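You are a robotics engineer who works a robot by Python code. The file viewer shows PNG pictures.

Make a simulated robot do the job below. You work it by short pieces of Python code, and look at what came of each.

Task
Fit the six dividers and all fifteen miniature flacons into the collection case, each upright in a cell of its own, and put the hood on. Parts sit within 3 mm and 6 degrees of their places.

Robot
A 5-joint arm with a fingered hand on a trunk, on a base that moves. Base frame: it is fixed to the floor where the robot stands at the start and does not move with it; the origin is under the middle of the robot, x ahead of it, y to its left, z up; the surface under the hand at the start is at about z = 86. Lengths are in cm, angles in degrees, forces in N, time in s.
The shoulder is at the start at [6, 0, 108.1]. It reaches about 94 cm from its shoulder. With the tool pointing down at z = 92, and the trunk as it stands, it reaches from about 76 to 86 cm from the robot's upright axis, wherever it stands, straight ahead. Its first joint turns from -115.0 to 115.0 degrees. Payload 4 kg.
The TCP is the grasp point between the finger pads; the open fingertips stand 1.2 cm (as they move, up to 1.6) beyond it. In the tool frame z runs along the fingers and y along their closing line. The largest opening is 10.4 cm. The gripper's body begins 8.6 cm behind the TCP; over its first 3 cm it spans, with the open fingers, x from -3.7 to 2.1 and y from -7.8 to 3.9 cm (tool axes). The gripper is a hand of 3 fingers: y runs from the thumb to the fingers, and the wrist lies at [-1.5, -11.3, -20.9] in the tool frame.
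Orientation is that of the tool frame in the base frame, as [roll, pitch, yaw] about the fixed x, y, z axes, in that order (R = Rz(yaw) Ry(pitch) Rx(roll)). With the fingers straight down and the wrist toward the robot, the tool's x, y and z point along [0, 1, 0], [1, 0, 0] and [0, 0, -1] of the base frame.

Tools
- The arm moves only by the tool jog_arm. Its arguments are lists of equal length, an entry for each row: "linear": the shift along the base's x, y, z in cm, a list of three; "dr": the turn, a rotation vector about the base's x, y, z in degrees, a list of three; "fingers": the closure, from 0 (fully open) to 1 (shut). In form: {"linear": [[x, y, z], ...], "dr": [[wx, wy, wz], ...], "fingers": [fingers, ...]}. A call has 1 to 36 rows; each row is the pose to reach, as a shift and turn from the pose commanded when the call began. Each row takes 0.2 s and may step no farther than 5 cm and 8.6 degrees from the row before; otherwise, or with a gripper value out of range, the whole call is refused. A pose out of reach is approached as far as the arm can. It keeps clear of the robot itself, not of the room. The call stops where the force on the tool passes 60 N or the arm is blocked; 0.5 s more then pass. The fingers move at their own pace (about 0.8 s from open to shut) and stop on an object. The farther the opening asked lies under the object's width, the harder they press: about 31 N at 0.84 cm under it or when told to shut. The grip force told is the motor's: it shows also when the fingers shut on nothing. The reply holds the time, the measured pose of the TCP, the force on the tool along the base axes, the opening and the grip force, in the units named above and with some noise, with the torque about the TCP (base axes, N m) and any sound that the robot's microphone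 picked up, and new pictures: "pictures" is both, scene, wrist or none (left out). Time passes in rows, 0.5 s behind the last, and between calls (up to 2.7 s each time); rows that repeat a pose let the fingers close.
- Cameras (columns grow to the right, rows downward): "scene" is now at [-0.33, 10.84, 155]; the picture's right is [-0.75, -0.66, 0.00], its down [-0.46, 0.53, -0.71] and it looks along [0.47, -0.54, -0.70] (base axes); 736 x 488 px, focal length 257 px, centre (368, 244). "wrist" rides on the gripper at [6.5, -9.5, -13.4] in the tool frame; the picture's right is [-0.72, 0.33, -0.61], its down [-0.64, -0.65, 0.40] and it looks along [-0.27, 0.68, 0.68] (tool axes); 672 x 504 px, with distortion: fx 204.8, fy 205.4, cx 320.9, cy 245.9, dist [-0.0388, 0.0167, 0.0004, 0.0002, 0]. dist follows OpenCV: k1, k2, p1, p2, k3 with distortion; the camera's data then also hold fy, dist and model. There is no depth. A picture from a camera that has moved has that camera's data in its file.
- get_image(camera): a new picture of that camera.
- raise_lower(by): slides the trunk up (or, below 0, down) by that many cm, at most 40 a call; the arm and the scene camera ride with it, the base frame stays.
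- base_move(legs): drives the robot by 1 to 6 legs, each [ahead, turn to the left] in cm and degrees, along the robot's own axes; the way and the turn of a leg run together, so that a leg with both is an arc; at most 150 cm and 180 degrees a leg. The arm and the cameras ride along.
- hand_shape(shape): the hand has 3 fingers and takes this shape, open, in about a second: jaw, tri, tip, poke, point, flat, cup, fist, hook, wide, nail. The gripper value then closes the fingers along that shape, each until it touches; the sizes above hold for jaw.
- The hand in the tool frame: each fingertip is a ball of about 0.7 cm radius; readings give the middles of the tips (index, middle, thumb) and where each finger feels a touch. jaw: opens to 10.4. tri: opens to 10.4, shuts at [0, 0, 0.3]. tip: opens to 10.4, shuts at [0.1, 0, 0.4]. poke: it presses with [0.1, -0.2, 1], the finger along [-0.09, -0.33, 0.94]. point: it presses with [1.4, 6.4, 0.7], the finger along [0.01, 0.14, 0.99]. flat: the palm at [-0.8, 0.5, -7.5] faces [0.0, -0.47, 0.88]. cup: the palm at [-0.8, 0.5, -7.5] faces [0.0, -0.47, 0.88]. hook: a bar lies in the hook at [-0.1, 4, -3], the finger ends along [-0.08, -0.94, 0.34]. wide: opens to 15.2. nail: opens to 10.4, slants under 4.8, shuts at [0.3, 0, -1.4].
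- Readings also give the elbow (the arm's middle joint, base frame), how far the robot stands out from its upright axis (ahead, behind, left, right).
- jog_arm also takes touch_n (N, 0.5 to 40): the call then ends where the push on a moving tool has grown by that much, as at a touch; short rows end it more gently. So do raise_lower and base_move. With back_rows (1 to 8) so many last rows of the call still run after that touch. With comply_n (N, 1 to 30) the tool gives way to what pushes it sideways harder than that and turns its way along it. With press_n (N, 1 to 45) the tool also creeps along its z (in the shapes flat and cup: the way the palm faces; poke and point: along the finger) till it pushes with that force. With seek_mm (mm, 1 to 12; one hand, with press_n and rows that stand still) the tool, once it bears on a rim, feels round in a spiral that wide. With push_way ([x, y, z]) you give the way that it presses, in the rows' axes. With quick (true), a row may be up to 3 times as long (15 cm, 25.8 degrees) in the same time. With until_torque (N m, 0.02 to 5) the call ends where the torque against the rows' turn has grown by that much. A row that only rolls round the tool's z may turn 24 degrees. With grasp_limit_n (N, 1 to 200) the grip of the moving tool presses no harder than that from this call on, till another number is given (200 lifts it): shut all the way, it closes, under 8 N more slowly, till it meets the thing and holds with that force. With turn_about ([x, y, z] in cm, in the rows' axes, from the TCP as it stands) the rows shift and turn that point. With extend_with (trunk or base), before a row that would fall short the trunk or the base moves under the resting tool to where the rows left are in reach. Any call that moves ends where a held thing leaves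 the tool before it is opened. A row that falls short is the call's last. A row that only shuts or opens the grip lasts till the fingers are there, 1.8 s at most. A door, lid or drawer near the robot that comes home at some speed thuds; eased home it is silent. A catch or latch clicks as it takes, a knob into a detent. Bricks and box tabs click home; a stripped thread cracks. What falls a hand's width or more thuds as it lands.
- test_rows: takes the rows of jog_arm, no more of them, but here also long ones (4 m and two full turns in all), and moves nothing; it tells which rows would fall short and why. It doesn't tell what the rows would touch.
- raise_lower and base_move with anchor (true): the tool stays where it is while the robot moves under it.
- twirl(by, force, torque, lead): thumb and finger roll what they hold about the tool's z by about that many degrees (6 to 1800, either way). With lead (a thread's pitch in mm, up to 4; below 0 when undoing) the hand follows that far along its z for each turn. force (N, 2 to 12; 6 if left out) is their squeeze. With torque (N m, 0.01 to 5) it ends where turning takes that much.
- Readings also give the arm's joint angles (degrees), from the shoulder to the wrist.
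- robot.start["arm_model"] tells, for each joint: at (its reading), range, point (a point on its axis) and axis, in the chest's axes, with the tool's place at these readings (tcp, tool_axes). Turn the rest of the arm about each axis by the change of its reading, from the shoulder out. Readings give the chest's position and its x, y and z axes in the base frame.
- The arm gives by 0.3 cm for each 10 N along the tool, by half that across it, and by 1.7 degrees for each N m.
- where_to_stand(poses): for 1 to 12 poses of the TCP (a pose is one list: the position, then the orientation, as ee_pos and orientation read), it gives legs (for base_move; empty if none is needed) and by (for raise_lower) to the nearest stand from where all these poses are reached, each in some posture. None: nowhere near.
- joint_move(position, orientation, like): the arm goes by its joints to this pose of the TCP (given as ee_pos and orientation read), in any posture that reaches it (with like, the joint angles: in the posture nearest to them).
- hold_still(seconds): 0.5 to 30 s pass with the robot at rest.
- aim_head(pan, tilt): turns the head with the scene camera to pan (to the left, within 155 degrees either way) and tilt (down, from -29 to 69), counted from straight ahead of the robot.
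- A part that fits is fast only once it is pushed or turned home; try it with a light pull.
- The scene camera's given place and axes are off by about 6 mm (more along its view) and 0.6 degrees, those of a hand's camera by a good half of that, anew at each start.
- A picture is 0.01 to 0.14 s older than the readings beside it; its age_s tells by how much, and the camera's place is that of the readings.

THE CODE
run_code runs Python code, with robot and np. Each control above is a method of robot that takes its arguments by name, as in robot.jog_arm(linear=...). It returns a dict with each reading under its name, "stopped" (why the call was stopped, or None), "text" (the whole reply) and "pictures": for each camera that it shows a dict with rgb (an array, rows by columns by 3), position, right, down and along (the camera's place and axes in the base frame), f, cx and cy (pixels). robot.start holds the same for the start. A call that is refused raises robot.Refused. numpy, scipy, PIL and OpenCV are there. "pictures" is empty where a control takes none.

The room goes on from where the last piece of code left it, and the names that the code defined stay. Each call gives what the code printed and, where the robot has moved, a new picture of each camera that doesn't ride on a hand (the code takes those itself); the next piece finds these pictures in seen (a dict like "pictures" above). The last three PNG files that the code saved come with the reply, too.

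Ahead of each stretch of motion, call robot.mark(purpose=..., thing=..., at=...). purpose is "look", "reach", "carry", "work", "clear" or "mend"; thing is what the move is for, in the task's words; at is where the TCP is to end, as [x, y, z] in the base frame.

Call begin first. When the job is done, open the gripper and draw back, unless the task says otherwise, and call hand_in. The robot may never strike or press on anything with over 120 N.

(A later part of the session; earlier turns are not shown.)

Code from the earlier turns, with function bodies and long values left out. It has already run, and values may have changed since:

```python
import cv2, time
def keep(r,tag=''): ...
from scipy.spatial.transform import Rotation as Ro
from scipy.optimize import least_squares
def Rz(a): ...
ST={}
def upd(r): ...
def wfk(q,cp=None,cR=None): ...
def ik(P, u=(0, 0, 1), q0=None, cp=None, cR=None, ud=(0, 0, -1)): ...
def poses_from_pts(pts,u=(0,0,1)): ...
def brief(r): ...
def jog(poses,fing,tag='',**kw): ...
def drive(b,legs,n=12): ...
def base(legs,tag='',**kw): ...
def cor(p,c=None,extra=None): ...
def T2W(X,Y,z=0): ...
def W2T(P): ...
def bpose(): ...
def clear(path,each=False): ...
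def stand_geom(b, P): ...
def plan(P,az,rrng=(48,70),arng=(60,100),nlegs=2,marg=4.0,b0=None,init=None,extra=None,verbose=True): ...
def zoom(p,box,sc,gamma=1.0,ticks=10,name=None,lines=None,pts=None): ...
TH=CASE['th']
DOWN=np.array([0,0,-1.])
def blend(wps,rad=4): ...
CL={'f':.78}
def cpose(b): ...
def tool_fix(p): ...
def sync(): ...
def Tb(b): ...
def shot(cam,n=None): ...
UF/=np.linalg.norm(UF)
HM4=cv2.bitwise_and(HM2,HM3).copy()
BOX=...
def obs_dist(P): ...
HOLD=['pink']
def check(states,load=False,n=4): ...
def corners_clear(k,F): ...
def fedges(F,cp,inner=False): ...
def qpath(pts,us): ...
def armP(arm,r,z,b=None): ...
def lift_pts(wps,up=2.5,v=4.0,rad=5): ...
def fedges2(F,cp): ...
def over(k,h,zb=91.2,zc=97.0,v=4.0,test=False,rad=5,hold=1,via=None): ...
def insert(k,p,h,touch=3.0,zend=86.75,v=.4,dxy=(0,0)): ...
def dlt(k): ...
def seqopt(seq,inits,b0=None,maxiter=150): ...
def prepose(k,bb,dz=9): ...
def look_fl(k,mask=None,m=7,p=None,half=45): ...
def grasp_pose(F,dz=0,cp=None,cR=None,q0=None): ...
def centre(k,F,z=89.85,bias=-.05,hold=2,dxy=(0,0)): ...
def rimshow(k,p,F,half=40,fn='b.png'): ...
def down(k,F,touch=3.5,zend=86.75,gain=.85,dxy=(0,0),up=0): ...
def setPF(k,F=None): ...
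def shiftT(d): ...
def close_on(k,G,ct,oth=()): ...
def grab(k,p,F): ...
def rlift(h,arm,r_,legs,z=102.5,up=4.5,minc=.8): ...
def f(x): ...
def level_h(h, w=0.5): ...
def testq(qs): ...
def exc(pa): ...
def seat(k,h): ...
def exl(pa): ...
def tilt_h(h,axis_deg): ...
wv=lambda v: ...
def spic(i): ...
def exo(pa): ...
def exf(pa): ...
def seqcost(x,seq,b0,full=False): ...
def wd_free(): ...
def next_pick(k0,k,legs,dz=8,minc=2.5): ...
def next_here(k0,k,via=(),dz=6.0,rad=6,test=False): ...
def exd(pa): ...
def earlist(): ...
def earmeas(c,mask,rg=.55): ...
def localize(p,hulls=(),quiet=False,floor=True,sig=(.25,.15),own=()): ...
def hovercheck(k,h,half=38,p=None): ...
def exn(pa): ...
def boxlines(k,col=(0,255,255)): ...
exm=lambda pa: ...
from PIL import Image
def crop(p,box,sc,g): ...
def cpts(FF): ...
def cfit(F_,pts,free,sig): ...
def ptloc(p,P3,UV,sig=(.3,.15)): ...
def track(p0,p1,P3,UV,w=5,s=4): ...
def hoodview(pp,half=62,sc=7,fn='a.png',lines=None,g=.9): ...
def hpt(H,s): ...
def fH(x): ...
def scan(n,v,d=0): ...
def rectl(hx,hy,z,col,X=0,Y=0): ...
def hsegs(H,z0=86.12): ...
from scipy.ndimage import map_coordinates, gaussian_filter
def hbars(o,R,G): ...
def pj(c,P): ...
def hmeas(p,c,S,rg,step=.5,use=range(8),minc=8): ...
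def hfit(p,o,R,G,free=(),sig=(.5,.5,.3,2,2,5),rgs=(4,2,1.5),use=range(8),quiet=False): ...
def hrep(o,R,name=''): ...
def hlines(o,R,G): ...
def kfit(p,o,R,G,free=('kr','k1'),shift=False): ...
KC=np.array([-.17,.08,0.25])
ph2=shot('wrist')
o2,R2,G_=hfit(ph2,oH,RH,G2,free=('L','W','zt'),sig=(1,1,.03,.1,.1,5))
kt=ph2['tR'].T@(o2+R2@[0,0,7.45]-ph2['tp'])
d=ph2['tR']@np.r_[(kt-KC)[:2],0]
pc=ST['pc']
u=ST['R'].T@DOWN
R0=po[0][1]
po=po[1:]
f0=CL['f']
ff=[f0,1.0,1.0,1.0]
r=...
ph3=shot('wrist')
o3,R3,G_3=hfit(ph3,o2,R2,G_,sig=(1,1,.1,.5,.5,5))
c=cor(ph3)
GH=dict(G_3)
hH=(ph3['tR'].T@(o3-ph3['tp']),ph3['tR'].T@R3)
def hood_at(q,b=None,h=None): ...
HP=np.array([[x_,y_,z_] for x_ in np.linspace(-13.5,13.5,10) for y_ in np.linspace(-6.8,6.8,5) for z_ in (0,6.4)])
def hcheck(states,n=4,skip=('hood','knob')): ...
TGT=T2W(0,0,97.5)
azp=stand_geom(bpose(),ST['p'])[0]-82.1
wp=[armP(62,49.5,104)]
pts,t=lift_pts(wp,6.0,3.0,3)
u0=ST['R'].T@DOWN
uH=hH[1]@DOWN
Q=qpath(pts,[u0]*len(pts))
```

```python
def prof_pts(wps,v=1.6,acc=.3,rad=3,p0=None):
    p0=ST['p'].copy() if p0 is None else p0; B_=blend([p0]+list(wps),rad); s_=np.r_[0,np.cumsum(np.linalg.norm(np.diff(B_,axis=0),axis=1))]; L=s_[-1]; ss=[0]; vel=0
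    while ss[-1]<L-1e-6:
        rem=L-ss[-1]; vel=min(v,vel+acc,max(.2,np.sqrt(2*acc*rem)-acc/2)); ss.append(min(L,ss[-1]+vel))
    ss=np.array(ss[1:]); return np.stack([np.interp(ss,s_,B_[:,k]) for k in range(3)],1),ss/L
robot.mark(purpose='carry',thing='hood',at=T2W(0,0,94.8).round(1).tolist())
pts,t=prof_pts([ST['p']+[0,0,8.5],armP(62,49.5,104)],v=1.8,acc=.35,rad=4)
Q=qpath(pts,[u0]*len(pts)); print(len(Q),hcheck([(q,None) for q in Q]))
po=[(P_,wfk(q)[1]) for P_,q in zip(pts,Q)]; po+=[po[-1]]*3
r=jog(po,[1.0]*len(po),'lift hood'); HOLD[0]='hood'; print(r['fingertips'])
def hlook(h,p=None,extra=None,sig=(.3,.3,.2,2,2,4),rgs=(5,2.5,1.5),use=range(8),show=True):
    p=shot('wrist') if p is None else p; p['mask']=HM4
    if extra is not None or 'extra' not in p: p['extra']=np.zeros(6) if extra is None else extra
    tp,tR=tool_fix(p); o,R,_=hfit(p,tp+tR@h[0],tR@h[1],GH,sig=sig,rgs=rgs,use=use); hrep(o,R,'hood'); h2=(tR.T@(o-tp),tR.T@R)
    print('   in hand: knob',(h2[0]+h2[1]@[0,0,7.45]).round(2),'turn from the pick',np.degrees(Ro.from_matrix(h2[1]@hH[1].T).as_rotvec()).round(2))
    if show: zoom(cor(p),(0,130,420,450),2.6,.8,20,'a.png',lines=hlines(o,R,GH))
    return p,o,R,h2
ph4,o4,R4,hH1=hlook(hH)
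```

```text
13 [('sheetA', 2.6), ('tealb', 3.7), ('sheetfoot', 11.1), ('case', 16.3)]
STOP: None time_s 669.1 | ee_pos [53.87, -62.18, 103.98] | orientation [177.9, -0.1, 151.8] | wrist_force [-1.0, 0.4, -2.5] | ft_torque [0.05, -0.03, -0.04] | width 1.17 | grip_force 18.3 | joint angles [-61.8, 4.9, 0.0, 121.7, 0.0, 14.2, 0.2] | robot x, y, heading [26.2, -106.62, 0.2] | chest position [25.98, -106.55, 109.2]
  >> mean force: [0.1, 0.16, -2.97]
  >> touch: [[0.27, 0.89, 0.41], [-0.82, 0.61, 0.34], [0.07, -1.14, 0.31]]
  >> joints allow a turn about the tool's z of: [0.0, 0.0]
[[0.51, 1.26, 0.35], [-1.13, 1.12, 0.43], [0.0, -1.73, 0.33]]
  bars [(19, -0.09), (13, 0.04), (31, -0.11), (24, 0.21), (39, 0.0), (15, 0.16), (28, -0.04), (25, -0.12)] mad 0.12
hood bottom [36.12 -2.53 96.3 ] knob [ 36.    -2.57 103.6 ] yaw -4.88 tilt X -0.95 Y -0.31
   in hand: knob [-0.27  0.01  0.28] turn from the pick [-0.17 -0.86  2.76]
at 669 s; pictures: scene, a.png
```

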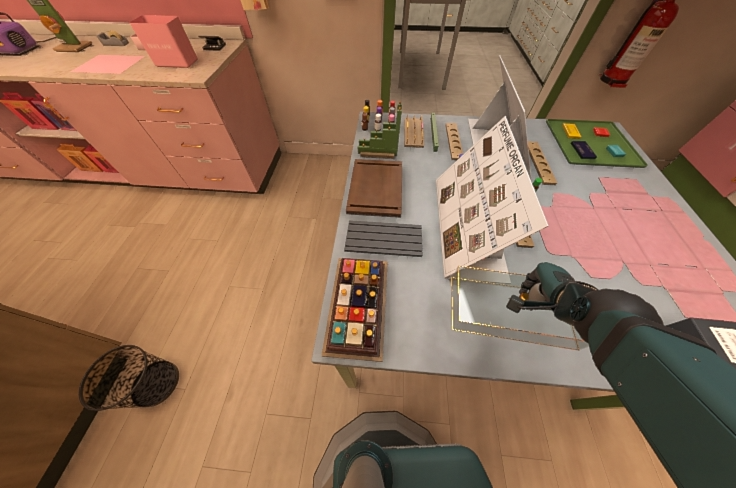

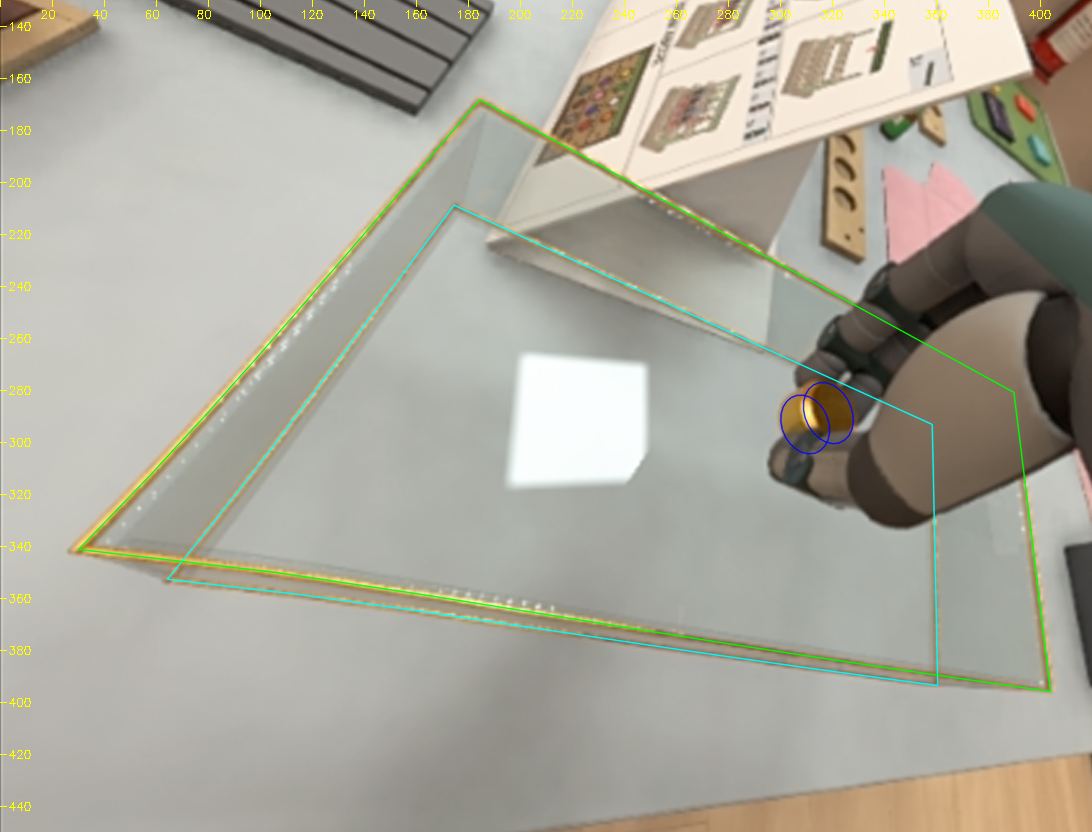

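```python
def hyaw(R): Rt=Rz(-TH)@R; return np.degrees(np.arctan2(Rt[1,0],Rt[0,0]))
azp=stand_geom(bpose(),ST['p'])[0]+(-90-hyaw(R4)); print(azp-TH)
lg=plan(TGT,azp,(49,54),(60,68),3,5.0,init=[[-21.4,-11.3],[-51.9,-73.8],[-41.5,-1]]); pa=drive(bpose(),lg,14); bb=pa[-1]; print(Tb(bb))
hH0=hH; hH_=hH1
ck=hcheck([(ST['q'],x_) for x_ in pa]); print(ck,check([(ST['q'],x_) for x_ in pa])); hrep(*hood_at(ST['q'],bb,hH1),'ends')
print([W2T(hood_at(ST['q'],x_,hH1)[0]).round(0).tolist() for x_ in pa[::4]])
```

```text
-16.327174450852908
legs [[-21.0, -10.0], [-50.9, -73.4], [-41.0, -0.5]] cost 3.53 end [-32.31 -29.62 -83.68] az,r,arm [-23.13  54.01  60.55] {'legR': 5.0, 'legL': 54.5, 'legRR': 73.5, 'basket': 17.8, 'foot': 30.6, 'cab': 78.0, 'tier': 25.9, 'table': 9.3}
[-53.61  19.57 -76.87]
[('case', 3.5), ('sheetA', 5.9), ('tealb', 11.9), ('sheetfoot', 14.1)] [('sheetA', 9.0), ('case', 10.2), ('sheetfoot', 17.2), ('tealb', 26.4)]
ends bottom [-4.08  1.96 96.36] knob [ -4.14   2.06 103.66] yaw -88.74 tilt X -0.47 Y 0.79
[[35.0, -3.0, 96.0], [32.0, -5.0, 96.0], [28.0, -6.0, 96.0], [24.0, -8.0, 96.0], [23.0, -16.0, 96.0], [19.0, -26.0, 96.0], [12.0, -34.0, 96.0], [5.0, -35.0, 96.0], [2.0, -23.0, 96.0], [-1.0, -12.0, 96.0], [-3.0, -1.0, 96.0]]
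at 669 s; pictures: none, as the robot has not moved
```

```python
r=base(lg,'hood to case'); print(Tb(bpose()),W2T(ST['p']),r['fingertips'])
ph5,o5,R5,hH2=hlook(hH1)
zoom(cor(ph5),(0,130,420,504),2.6,.7,20,'b.png',lines=rectl(6.15,12.72,89.58,(255,0,255)))
```

```text
STOP: None time_s 676.5 | ee_pos [16.77, -54.25, 104.02] | orientation [177.9, 0.3, 64.8] | wrist_force [-0.2, -0.1, -2.9] | ft_torque [0.03, -0.01, -0.01] | width 1.0 | grip_force 18.3 | joint angles [-61.8, 4.9, 0.0, 121.8, 0.0, 14.1, -0.4] | robot x, y, heading [-28.7, -28.29, -87.2] | chest position [-28.76, -28.26, 109.29]
  >> touch: [[0.53, 0.95, 0.48], [-0.78, 0.8, 0.41], [-0.09, -1.0, 0.29]]
  >> cut short: leg 2
[-50.23  21.34 -80.47] [ -1.94   0.93 104.02] [[0.93, 1.2, 0.32], [-1.19, 1.13, 0.38], [-0.11, -1.48, 0.32]]
  bars [(1, 0.26), (5, 0.06), (31, 0.01), (10, 0.07), (16, 0.01), (3, -0.11), (31, 0.06), (4, -0.19)] mad 0.10
hood bottom [-2.01  0.77 96.31] knob [ -1.88   0.68 103.61] yaw -78.20 tilt X 1.01 Y -0.69
   in hand: knob [-0.29  0.11  0.28] turn from the pick [  1.74   1.15 -10.78]
at 676 s; pictures: scene, a.png, b.png
```

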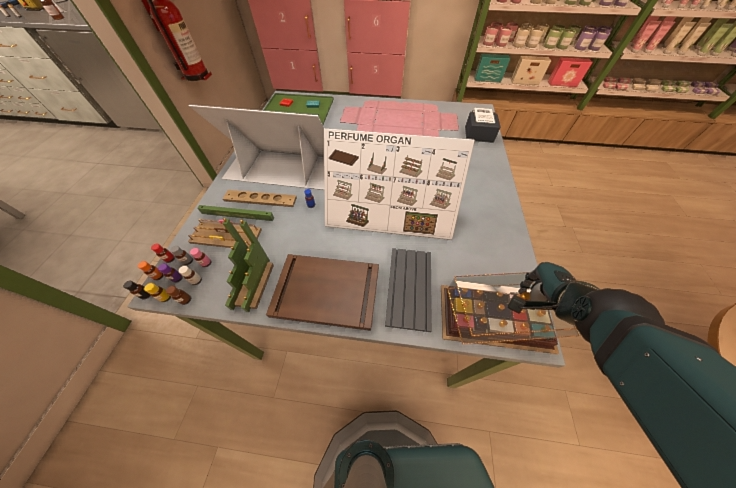

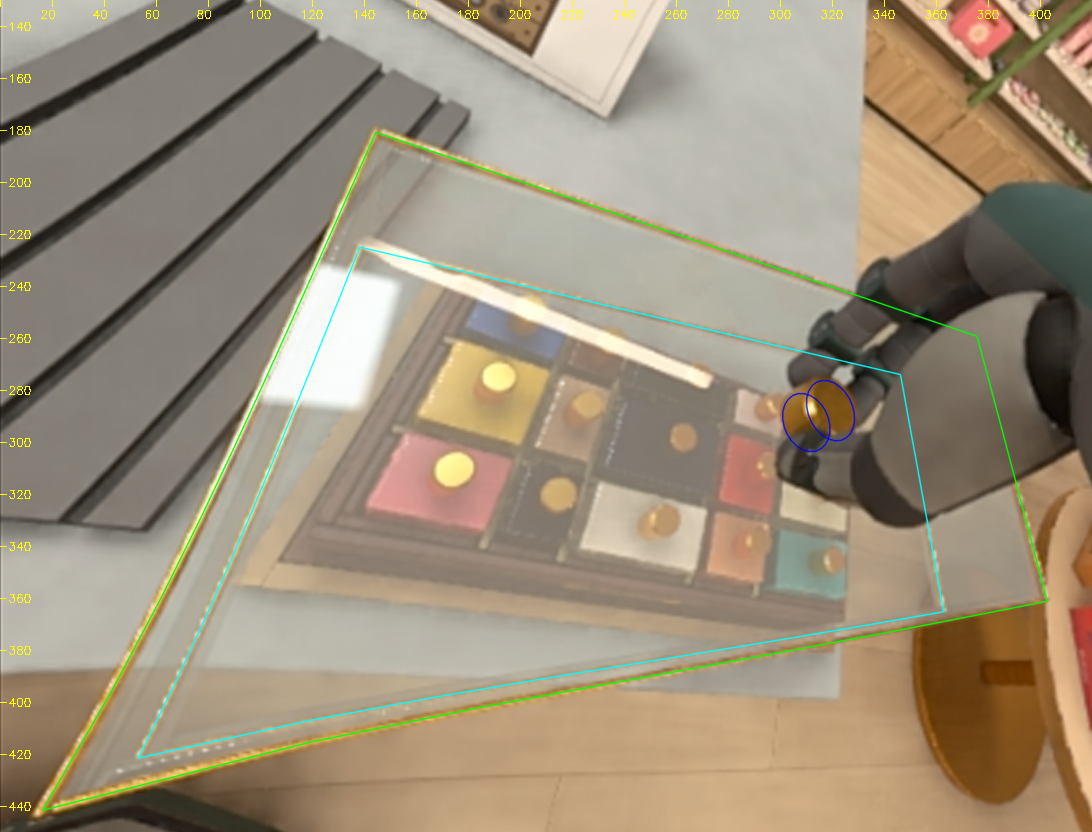

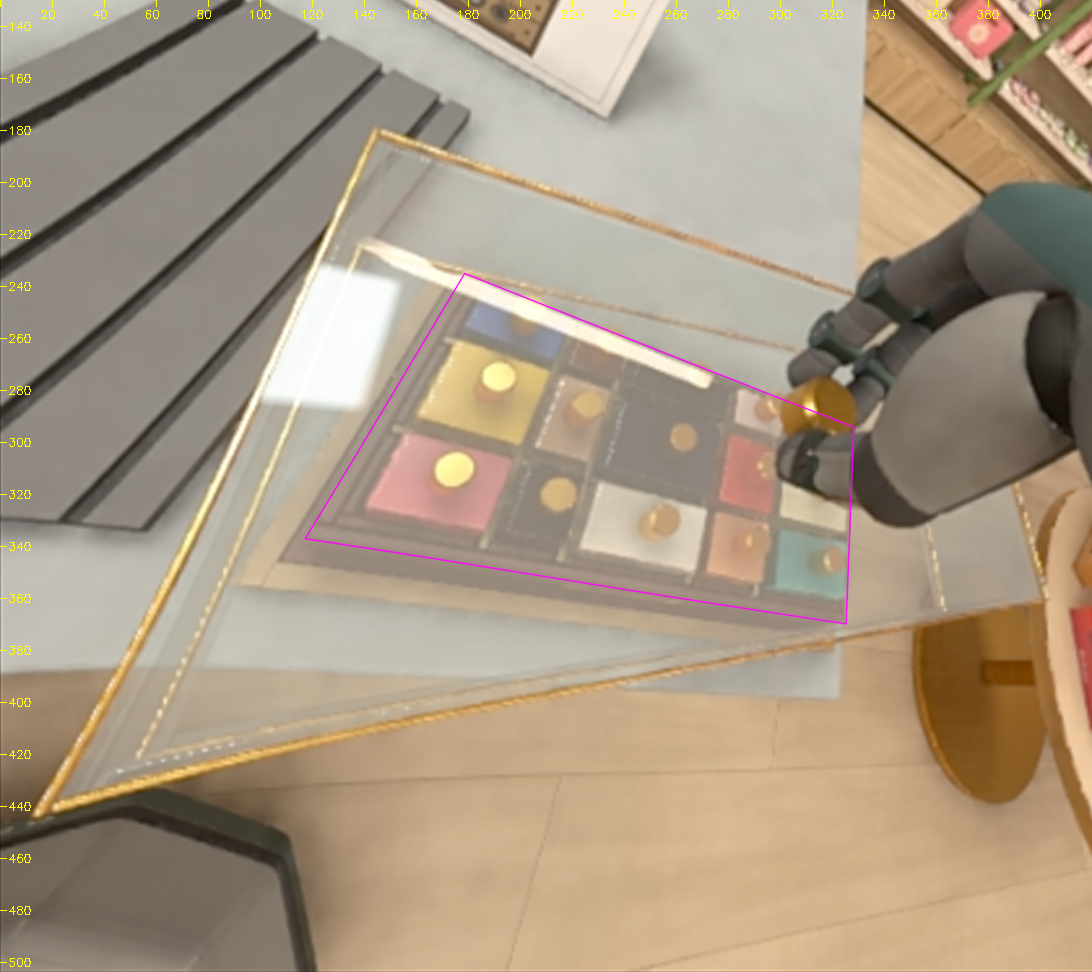

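```python
def hpose(h,b,zb,dxy=(0,0)):
    cp,cR=cpose(b) if b is not None else (ST['cp'],ST['cR']); T=T2W(dxy[0],dxy[1],zb); u=h[1]@DOWN; q=np.array(ST['q'],float); P=T+[0,0,7.7]
    for i in range(4): q,e=ik(P,u,q,cp,cR); R=wfk(q,cp,cR)[1]; P=T-R@h[0]
    return q,P,R,hyaw(R@h[1])+90
q,P,R,er=hpose(hH2,bpose(),90); print(q,er)
azp=stand_geom(bpose(),TGT)[0]-er
lg=plan(TGT,azp,(49,57),(45,75),1,5.0,init=[[-11,-8]]); pa=drive(bpose(),lg,14); bb=pa[-1]; print(Tb(bb),hpose(hH2,bb,90)[::3])
hH=hH2; print(hcheck([(ST['q'],x_) for x_ in pa])); hrep(*hood_at(ST['q'],bb,hH2),'ends'); hH=hH0
for t_ in (-4,-8,-12):
    a_=least_squares(lambda a:[hpose(hH2,drive(bpose(),[[a[0],t_]],10)[-1],90)[3]],[-11.]).x[0]; bb=drive(bpose(),[[a_,t_]],10)[-1]; print(a_,t_,np.round(stand_geom(bb,TGT),1),{k:v for k,v in clear(bb[None],True).items() if v<20}); hrep(*hood_at(ST['q'],bb,hH2),'  ends')
```

```text
[-61.8   14.16 122.79   2.55  -1.04] 12.21300603194112
legs [[-13.6, -25.7]] cost 4.1 end [ -26.38  -14.95 -112.99] az,r,arm [-37.91  58.81  75.08] {'legR': 20.9, 'legL': 42.3, 'legRR': 127.3, 'basket': 28.2, 'foot': 114.4, 'cab': 63.2, 'tier': 104.5, 'table': 15.3}
[ -49.45   34.83 -106.19] (array([-75.44,  23.92, 107.94,   7.64,  -1.04]), np.float64(0.1354666236336044))
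[('case', 3.2), ('sheetA', 23.7), ('sheetfoot', 31.5), ('frames4', 49.6)]
ends bottom [-14.96  -4.58  96.4 ] knob [-14.88  -4.74 103.69] yaw -104.01 tilt X 0.64 Y -1.20
-14.228725015007752 -4 [-38.   59.4  53.2] {}
  ends bottom [-5.48 11.59 96.4 ] knob [ -5.34  11.47 103.69] yaw -82.29 tilt X 1.04 Y -0.88
-14.156566833890224 -8 [-38.   59.3  57.2] {'table': 19.7}
  ends bottom [-6.75  8.37 96.4 ] knob [ -6.63   8.25 103.69] yaw -86.29 tilt X 0.97 Y -0.95
-14.080981007045512 -12 [-38.   59.2  61.2] {'table': 18.6}
  ends bottom [-8.25  5.26 96.4 ] knob [ -8.13   5.13 103.69] yaw -90.29 tilt X 0.90 Y -1.02
at 676 s; pictures: none, as the robot has not moved
```

```python
r=base([[-14.15,-8]],'trim hood'); print(Tb(bpose()),W2T(ST['p']),r['fingertips'])
ph6,o6,R6,hH3=hlook(hH2); print(hpose(hH3,bpose(),90)[::3])
```

```text
STOP: None time_s 678.4 | ee_pos [13.18, -45.67, 104.12] | orientation [177.9, 0.4, 57.3] | wrist_force [-0.3, 0.1, -2.5] | ft_torque [-0.01, -0.04, -0.02] | width 1.02 | grip_force 18.3 | joint angles [-61.8, 4.9, 0.0, 121.8, 0.0, 14.1, -0.4] | robot x, y, heading [-28.59, -13.75, -94.7] | chest position [-28.55, -14.01, 109.27]
  >> touch: [[0.56, 1.12, 0.35], [-0.73, 0.86, 0.27], [0.21, -0.99, 0.37]]
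[-51.71  35.51 -88.07] [ -6.52   9.03 104.12] [[0.73, 1.46, 0.51], [-1.24, 1.03, 0.34], [0.17, -1.52, 0.34]]
  bars [(0, None), (6, 0.1), (5, 0.11), (0, None), (0, None), (7, -0.09), (9, -0.13), (3, -0.01)] mad 0.38
hood bottom [-6.56  8.67 96.31] knob [ -6.66   8.41 103.6 ] yaw -89.82 tilt X -0.81 Y -1.99
   in hand: knob [-0.55  0.07  0.27] turn from the pick [ 0.57  2.62 -6.71]
(array([-57.57,  25.06, 105.61,   9.87,  -3.77]), np.float64(-1.5268086148213058))
at 678 s; pictures: scene, a.png
```

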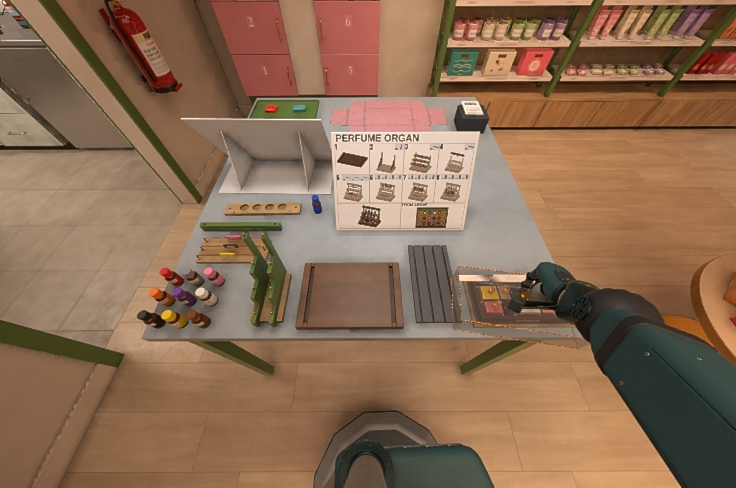

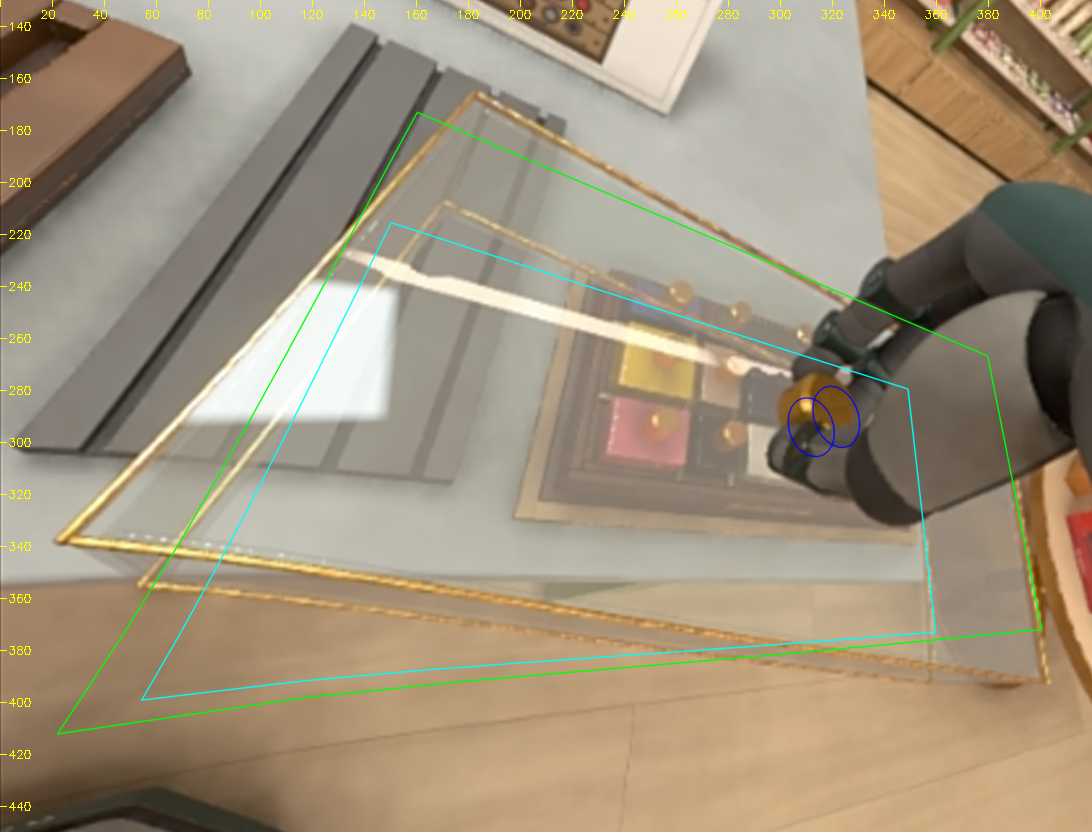

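```python
def hspin(h,a):
    M=Ro.from_rotvec(np.radians(a)*-h[1][:,2]).as_matrix(); k=h[0]+h[1]@[0,0,7.45]; return (k+M@(h[0]-k),M@h[1])
def hfind(p,h,rng=np.arange(-24,24.1,.5)):
    if 'yel' not in p: a=p['rgb'].astype(float); p['yel']=gaussian_filter((a[...,0]+a[...,1])/2-a[...,2],.6)
    Yr=gaussian_filter(np.maximum(0,p['yel']-cv2.medianBlur(np.clip(p['yel']+60,0,255).astype(np.uint8),11)+60),1.8)*(HM4>0); c=cor(p); tp,tR=tool_fix(p); best=None
    for a in rng:
        for tx in (-1.5,0,1.5):
          for ty in (-1.5,0,1.5):
            h2=hspin(h,a); M=Ro.from_rotvec(np.radians([tx,ty,0])).as_matrix(); k=h2[0]+h2[1]@[0,0,7.45]; h2=(k+M@(h2[0]-k),M@h2[1])
            S=np.array(hbars(tp+tR@h2[0],tR@h2[1],GH)); uv=pj(c,(S[:,None,0]+np.linspace(.05,.95,20)[None,:,None]*(S[:,None,1]-S[:,None,0])).reshape(-1,3))
            s=np.sqrt(map_coordinates(Yr,[uv[:,1],uv[:,0]],order=1)+1e-6).sum()
            if best is None or s>best[0]: best=(s,h2)
    return best[1]
def hsee(h=None,show=True,extra=None,p=None):
    p=shot('wrist') if p is None else p; p['extra']=(np.zeros(6) if extra is None else extra); p['mask']=HM4
    return hlook(hfind(p,hH0 if h is None else h),p=p,show=show)
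_=hsee(p=ph6,show=False)
for i in range(3):
    ph7,o7,R7,hH4=hsee(show=(i==2)); print(ph7.get('age_s'),ST['r'].get('time_s'),ST['r']['fingertips'])
```

```text
bars [(19, -0.06), (5, 0.16), (25, -0.12), (13, 0.1), (46, 0.02), (10, 0.05), (28, 0.04), (23, -0.07)] mad 0.12
hood bottom [-6.6   8.81 96.3 ] knob [ -6.37   8.75 103.6 ] yaw -98.97 tilt X 1.80 Y -0.51
   in hand: knob [-0.12  0.18  0.27] turn from the pick [ 2.41 -0.2   2.32]
  bars [(19, -0.06), (6, 0.06), (26, -0.12), (13, 0.09), (46, 0.02), (10, 0.08), (28, 0.04), (23, -0.07)] mad 0.13
hood bottom [-6.6   8.81 96.31] knob [ -6.37   8.75 103.6 ] yaw -98.96 tilt X 1.80 Y -0.51
   in hand: knob [-0.12  0.18  0.27] turn from the pick [ 2.41 -0.21  2.32]
0.127 678.4 [[0.73, 1.46, 0.51], [-1.24, 1.03, 0.34], [0.17, -1.52, 0.34]]
  bars [(20, -0.07), (6, 0.09), (26, -0.12), (13, 0.09), (46, 0.02), (10, 0.08), (28, 0.04), (23, -0.06)] mad 0.13
hood bottom [-6.6   8.81 96.31] knob [ -6.37   8.75 103.6 ] yaw -98.97 tilt X 1.80 Y -0.51
   in hand: knob [-0.12  0.18  0.27] turn from the pick [ 2.41 -0.21  2.32]
0.127 678.4 [[0.73, 1.46, 0.51], [-1.24, 1.03, 0.34], [0.17, -1.52, 0.34]]
  bars [(19, -0.08), (5, 0.11), (25, -0.14), (13, 0.1), (45, 0.02), (10, 0.06), (28, 0.04), (23, -0.07)] mad 0.12
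hood bottom [-6.6   8.81 96.31] knob [ -6.37   8.75 103.6 ] yaw -98.97 tilt X 1.80 Y -0.51
   in hand: knob [-0.12  0.18  0.27] turn from the pick [ 2.41 -0.2   2.32]
0.127 678.4 [[0.73, 1.46, 0.51], [-1.24, 1.03, 0.34], [0.17, -1.52, 0.34]]
at 678 s; pictures: a.png
```

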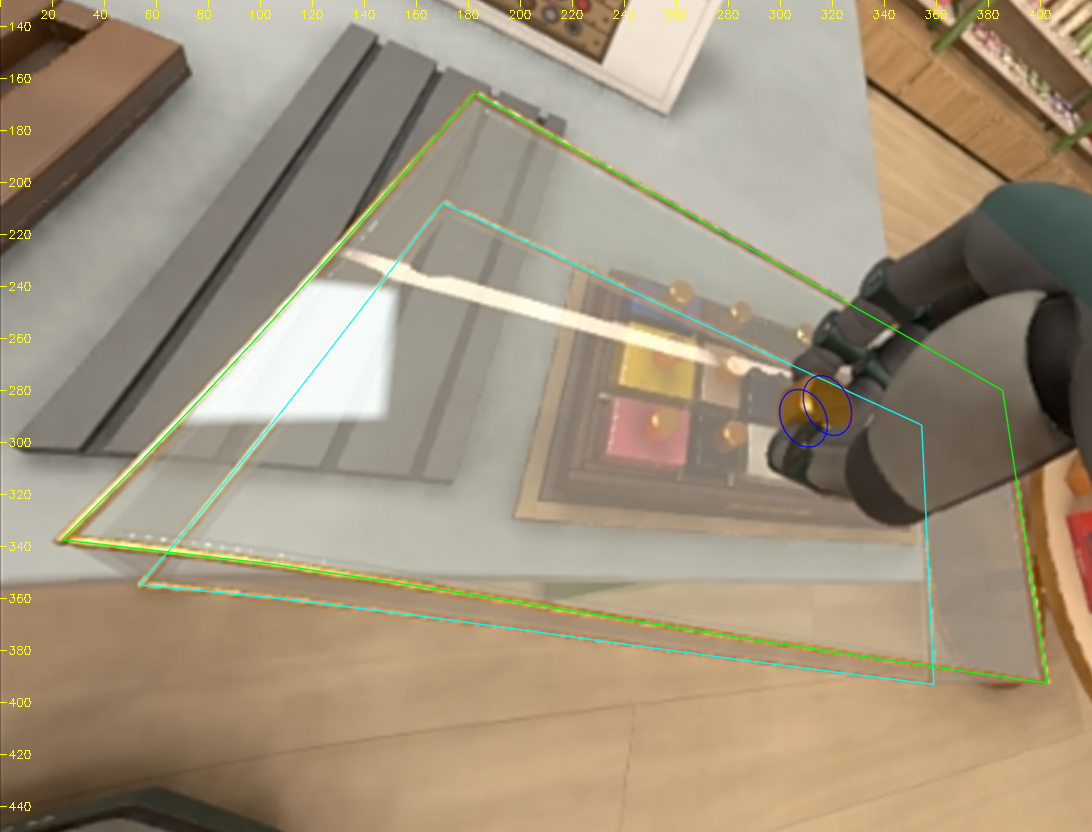

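```python
for i in range(4):
    r=robot.hold_still(seconds=0.5); upd(r); print(r['time_s'],r['fingertips'],r['grip_force'],r['width'],r['ft_torque'])
    ph7,o7,R7,hH4=hsee(show=(i==3))
```

```text
678.9 [[0.84, 1.45, 0.54], [-1.24, 1.03, 0.34], [0.11, -1.5, 0.34]] 17.5 1.01 [0.03, 0.02, 0.0]
  bars [(20, -0.08), (6, 0.05), (26, -0.08), (13, 0.14), (44, 0.02), (12, -0.0), (28, 0.03), (23, -0.07)] mad 0.11
hood bottom [-6.6   8.85 96.3 ] knob [ -6.36   8.75 103.59] yaw -98.65 tilt X 1.84 Y -0.80
   in hand: knob [-0.11  0.18  0.27] turn from the pick [2.58 0.04 2.01]
679.4 [[0.87, 1.34, 0.5], [-1.24, 1.03, 0.34], [0.11, -1.5, 0.34]] 18.4 1.0 [-0.02, 0.01, -0.03]
  bars [(14, -0.1), (5, -0.03), (24, -0.12), (14, 0.2), (43, 0.04), (9, 0.19), (29, 0.04), (20, -0.11)] mad 0.15
hood bottom [-6.63  8.8  96.29] knob [ -6.4    8.72 103.58] yaw -95.67 tilt X 1.81 Y -0.62
   in hand: knob [-0.14  0.17  0.28] turn from the pick [ 2.48  0.05 -0.97]
679.9 [[0.87, 1.34, 0.5], [-1.24, 1.03, 0.34], [0.11, -1.5, 0.34]] 18.0 1.0 [0.01, -0.01, 0.02]
  bars [(14, -0.12), (7, -0.02), (25, -0.03), (14, 0.15), (42, 0.02), (10, 0.11), (29, 0.05), (22, -0.1)] mad 0.13
hood bottom [-6.63  8.8  96.28] knob [ -6.4    8.73 103.58] yaw -95.78 tilt X 1.80 Y -0.57
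   in hand: knob [-0.14  0.17  0.28] turn from the pick [ 2.44 -0.   -0.86]
680.5 [[0.87, 1.34, 0.5], [-1.24, 1.03, 0.34], [0.11, -1.5, 0.34]] 18.2 1.0 [0.0, 0.02, 0.01]
  bars [(14, -0.13), (7, -0.05), (26, -0.07), (14, 0.14), (43, 0.03), (8, 0.13), (29, 0.05), (23, -0.12)] mad 0.12
hood bottom [-6.63  8.8  96.28] knob [ -6.4    8.73 103.58] yaw -95.78 tilt X 1.80 Y -0.59
   in hand: knob [-0.14  0.17  0.28] turn from the pick [ 2.45  0.02 -0.86]
at 680 s; pictures: scene, a.png
```

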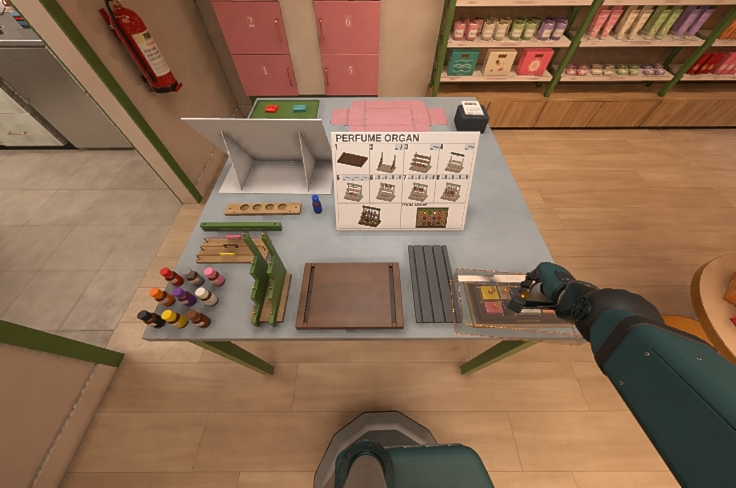

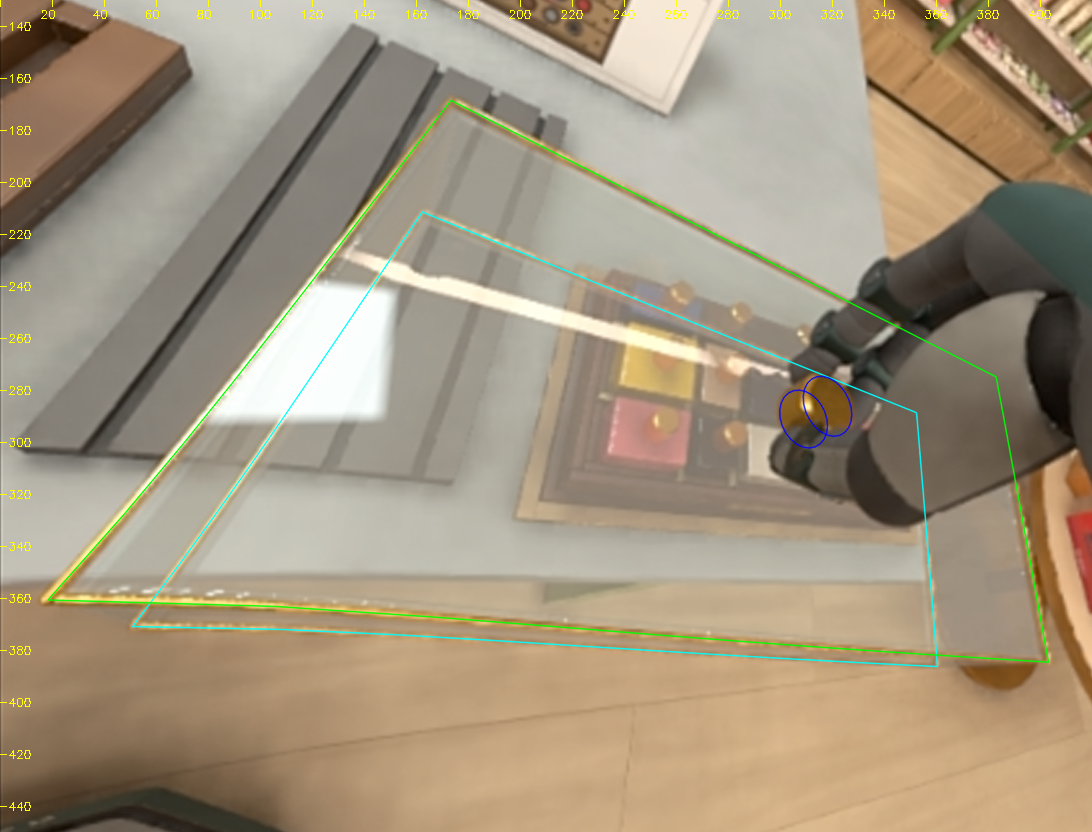

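```python
print(hpose(hH4,bpose(),90)[::3])
for t_ in (0,3,6,9):
    a_=least_squares(lambda a:[hpose(hH4,drive(bpose(),[[a[0],t_]],10)[-1],90)[3]+.5],[11.]).x[0]; bb=drive(bpose(),[[a_,t_]],10)[-1]; print(round(a_,2),t_,np.round(stand_geom(bb,TGT),1),{k:v for k,v in clear(bb[None],True).items() if v<20}); hrep(*hood_at(ST['q'],bb,hH4),'  ends')
```

```text
(array([-56.94,  24.39, 107.45,   7.02,   0.02]), np.float64(-11.010754151937547))
11.75 0 [-27.6  54.1  67.3] {'table': 19.4}
  ends bottom [-6.28 -2.9  96.37] knob [ -6.04  -2.98 103.67] yaw -95.84 tilt X 1.86 Y -0.61
12.02 3 [-27.6  53.4  64.3] {'table': 19.2}
  ends bottom [-4.62 -0.77 96.37] knob [ -4.38  -0.83 103.67] yaw -92.84 tilt X 1.89 Y -0.51
12.33 6 [-27.6  52.7  61.3] {'table': 19.1}
  ends bottom [-3.08  1.41 96.37] knob [ -2.83   1.36 103.67] yaw -89.84 tilt X 1.91 Y -0.41
12.68 9 [-27.6  52.   58.3] {'table': 19.1}
  ends bottom [-1.64  3.63 96.37] knob [ -1.39   3.59 103.67] yaw -86.84 tilt X 1.93 Y -0.31
at 680 s; pictures: none, as the robot has not moved
```

```python
r=base([[12.3,5.5]],'trim hood 2',touch_n=10); print(Tb(bpose()),W2T(ST['p']),r['fingertips'])
ph8,o8,R8,hH5=hsee(); print(hpose(hH5,bpose(),90)[::3])
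```

```text
STOP: None time_s 683.5 | ee_pos [15.54, -53.92, 104.08] | orientation [177.8, 0.3, 62.8] | wrist_force [0.6, -0.1, -3.3] | ft_torque [0.0, 0.0, 0.03] | width 1.02 | grip_force 17.7 | joint angles [-61.8, 4.9, 0.0, 121.8, 0.0, 14.1, -0.4] | robot x, y, heading [-29.15, -26.54, -89.1] | chest position [-29.09, -26.39, 109.27]
  >> touch: [[0.6, 0.97, 0.35], [-0.76, 0.77, 0.36], [0.18, -1.14, 0.3]]
[-50.78  23.16 -82.52] [ -3.2    1.11 104.08] [[0.87, 1.34, 0.5], [-1.09, 1.01, 0.27], [0.11, -1.5, 0.34]]
  bars [(25, -0.03), (8, 0.06), (32, 0.01), (15, 0.13), (38, 0.04), (2, -0.16), (29, 0.02), (21, -0.05)] mad 0.08
hood bottom [-3.25  0.66 96.42] knob [ -3.06   0.83 103.71] yaw -90.81 tilt X 1.53 Y 1.37
   in hand: knob [-0.13  0.13  0.27] turn from the pick [ 1.53 -1.39 -0.3 ]
(array([-61.89,  15.89, 120.23,   3.64,   2.15]), np.float64(-2.769158416879833))
at 684 s; pictures: scene, a.png
```

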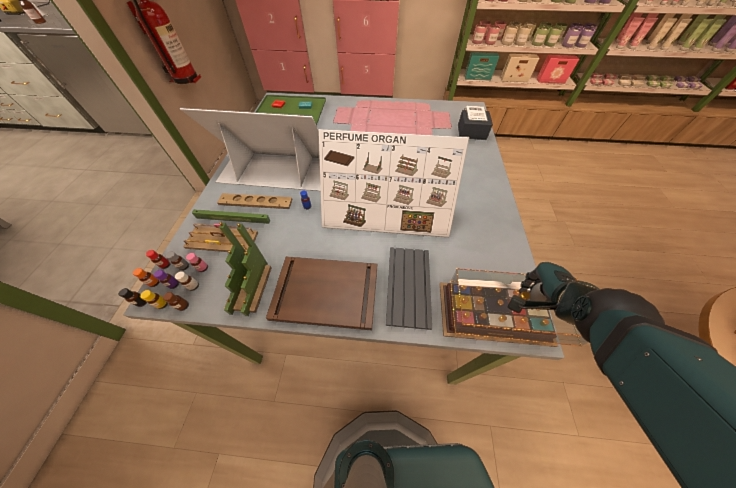

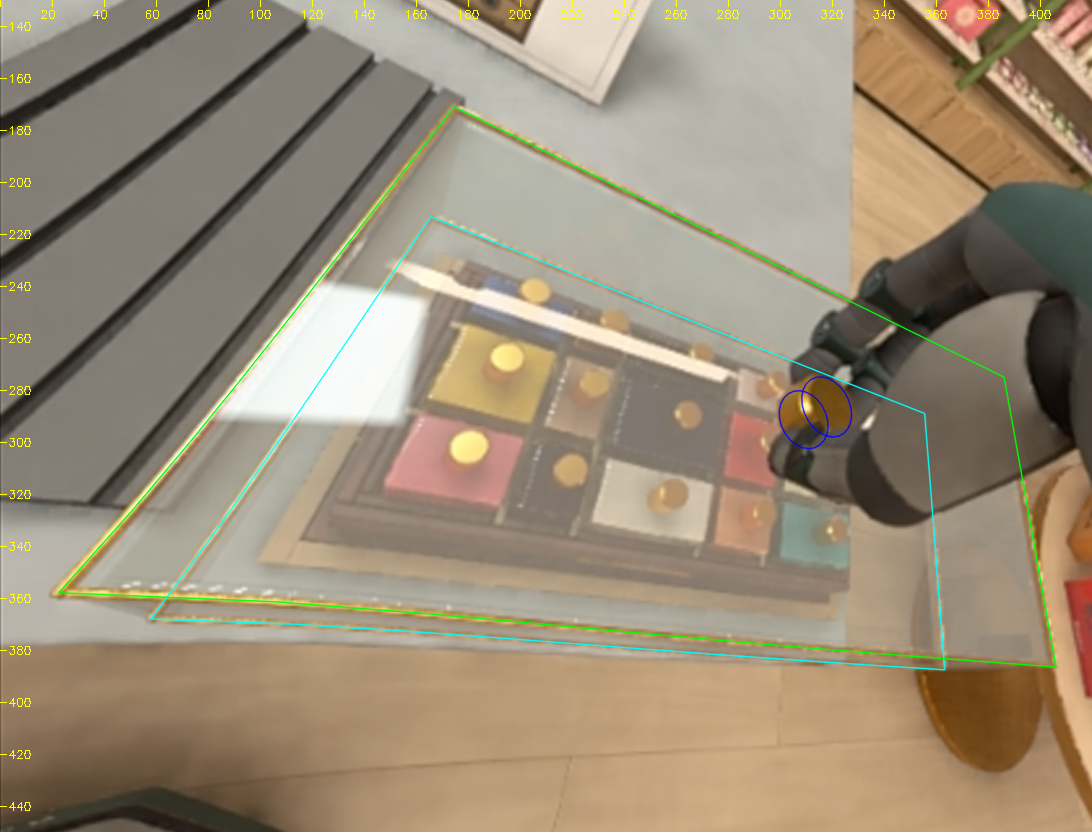

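```python
def zoomc(c,box,sc,fn,lines=(),lo=None,hi=None,pts=()):
    a=c['rgb'][box[1]:box[3],box[0]:box[2]].astype(float); lo=np.percentile(a,1) if lo is None else lo; hi=np.percentile(a,93) if hi is None else hi
    im=cv2.resize((255*np.clip((a-lo)/(hi-lo),0,1)**.8).astype(np.uint8),None,fx=sc,fy=sc,interpolation=cv2.INTER_CUBIC)
    T_=lambda uv:(np.round(((np.array(uv)-box[:2]+.5)*sc-.5)*16)).astype(np.int32)
    for a_,b_,col in lines:
        uv=pj(c,a_+np.linspace(0,1,30)[:,None]*(b_-a_)); cv2.polylines(im,[T_(uv)],False,col,1,cv2.LINE_AA,4)
    for P_ in pts: cv2.circle(im,tuple(T_(pj(c,P_)[0]).tolist()),40,(255,0,0),1,cv2.LINE_AA,4)
    for x_ in range((box[0]//10+1)*10,box[2],10): X_=int((x_-box[0]+.5)*sc); cv2.line(im,(X_,0),(X_,6),(255,255,0)); cv2.putText(im,str(x_),(X_-12,18),0,.38,(255,255,0))
    for y_ in range((box[1]//10+1)*10,box[3],10): Y_=int((y_-box[1]+.5)*sc); cv2.line(im,(0,Y_),(6,Y_),(255,255,0)); cv2.putText(im,str(y_),(8,Y_+4),0,.38,(255,255,0))
    Image.fromarray(im).save(fn)
EP=np.array([e_[0] for e_ in earlist()])
e=localize(ph8,[]); c=cor(ph8); print('rgb' in c)
zoomc(c,(95,220,225,365),7,'a.png',lines=rectl(6.15,12.72,89.58,(255,0,255)),pts=EP); zoomc(c,(215,290,340,375),8,'b.png',lines=rectl(6.15,12.72,89.58,(255,0,255)),pts=EP)
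```

```text
loc: shift [ 0.01  0.2  -0.  ] rot [-0.01  0.06 -0.  ] score 148 [(61, 0.24), (18, 0.86), (119, 0.51)] ears [-0.1 -0.4  0.   0.5  2.9  0.   0.2 -0.2] [(5, 7), (-5, 7), (-5, 4), (-5, -2), (5, -6), (-5, -6), (-2, 12), (3, 12)]
True
at 684 s; pictures: a.png, b.png
```

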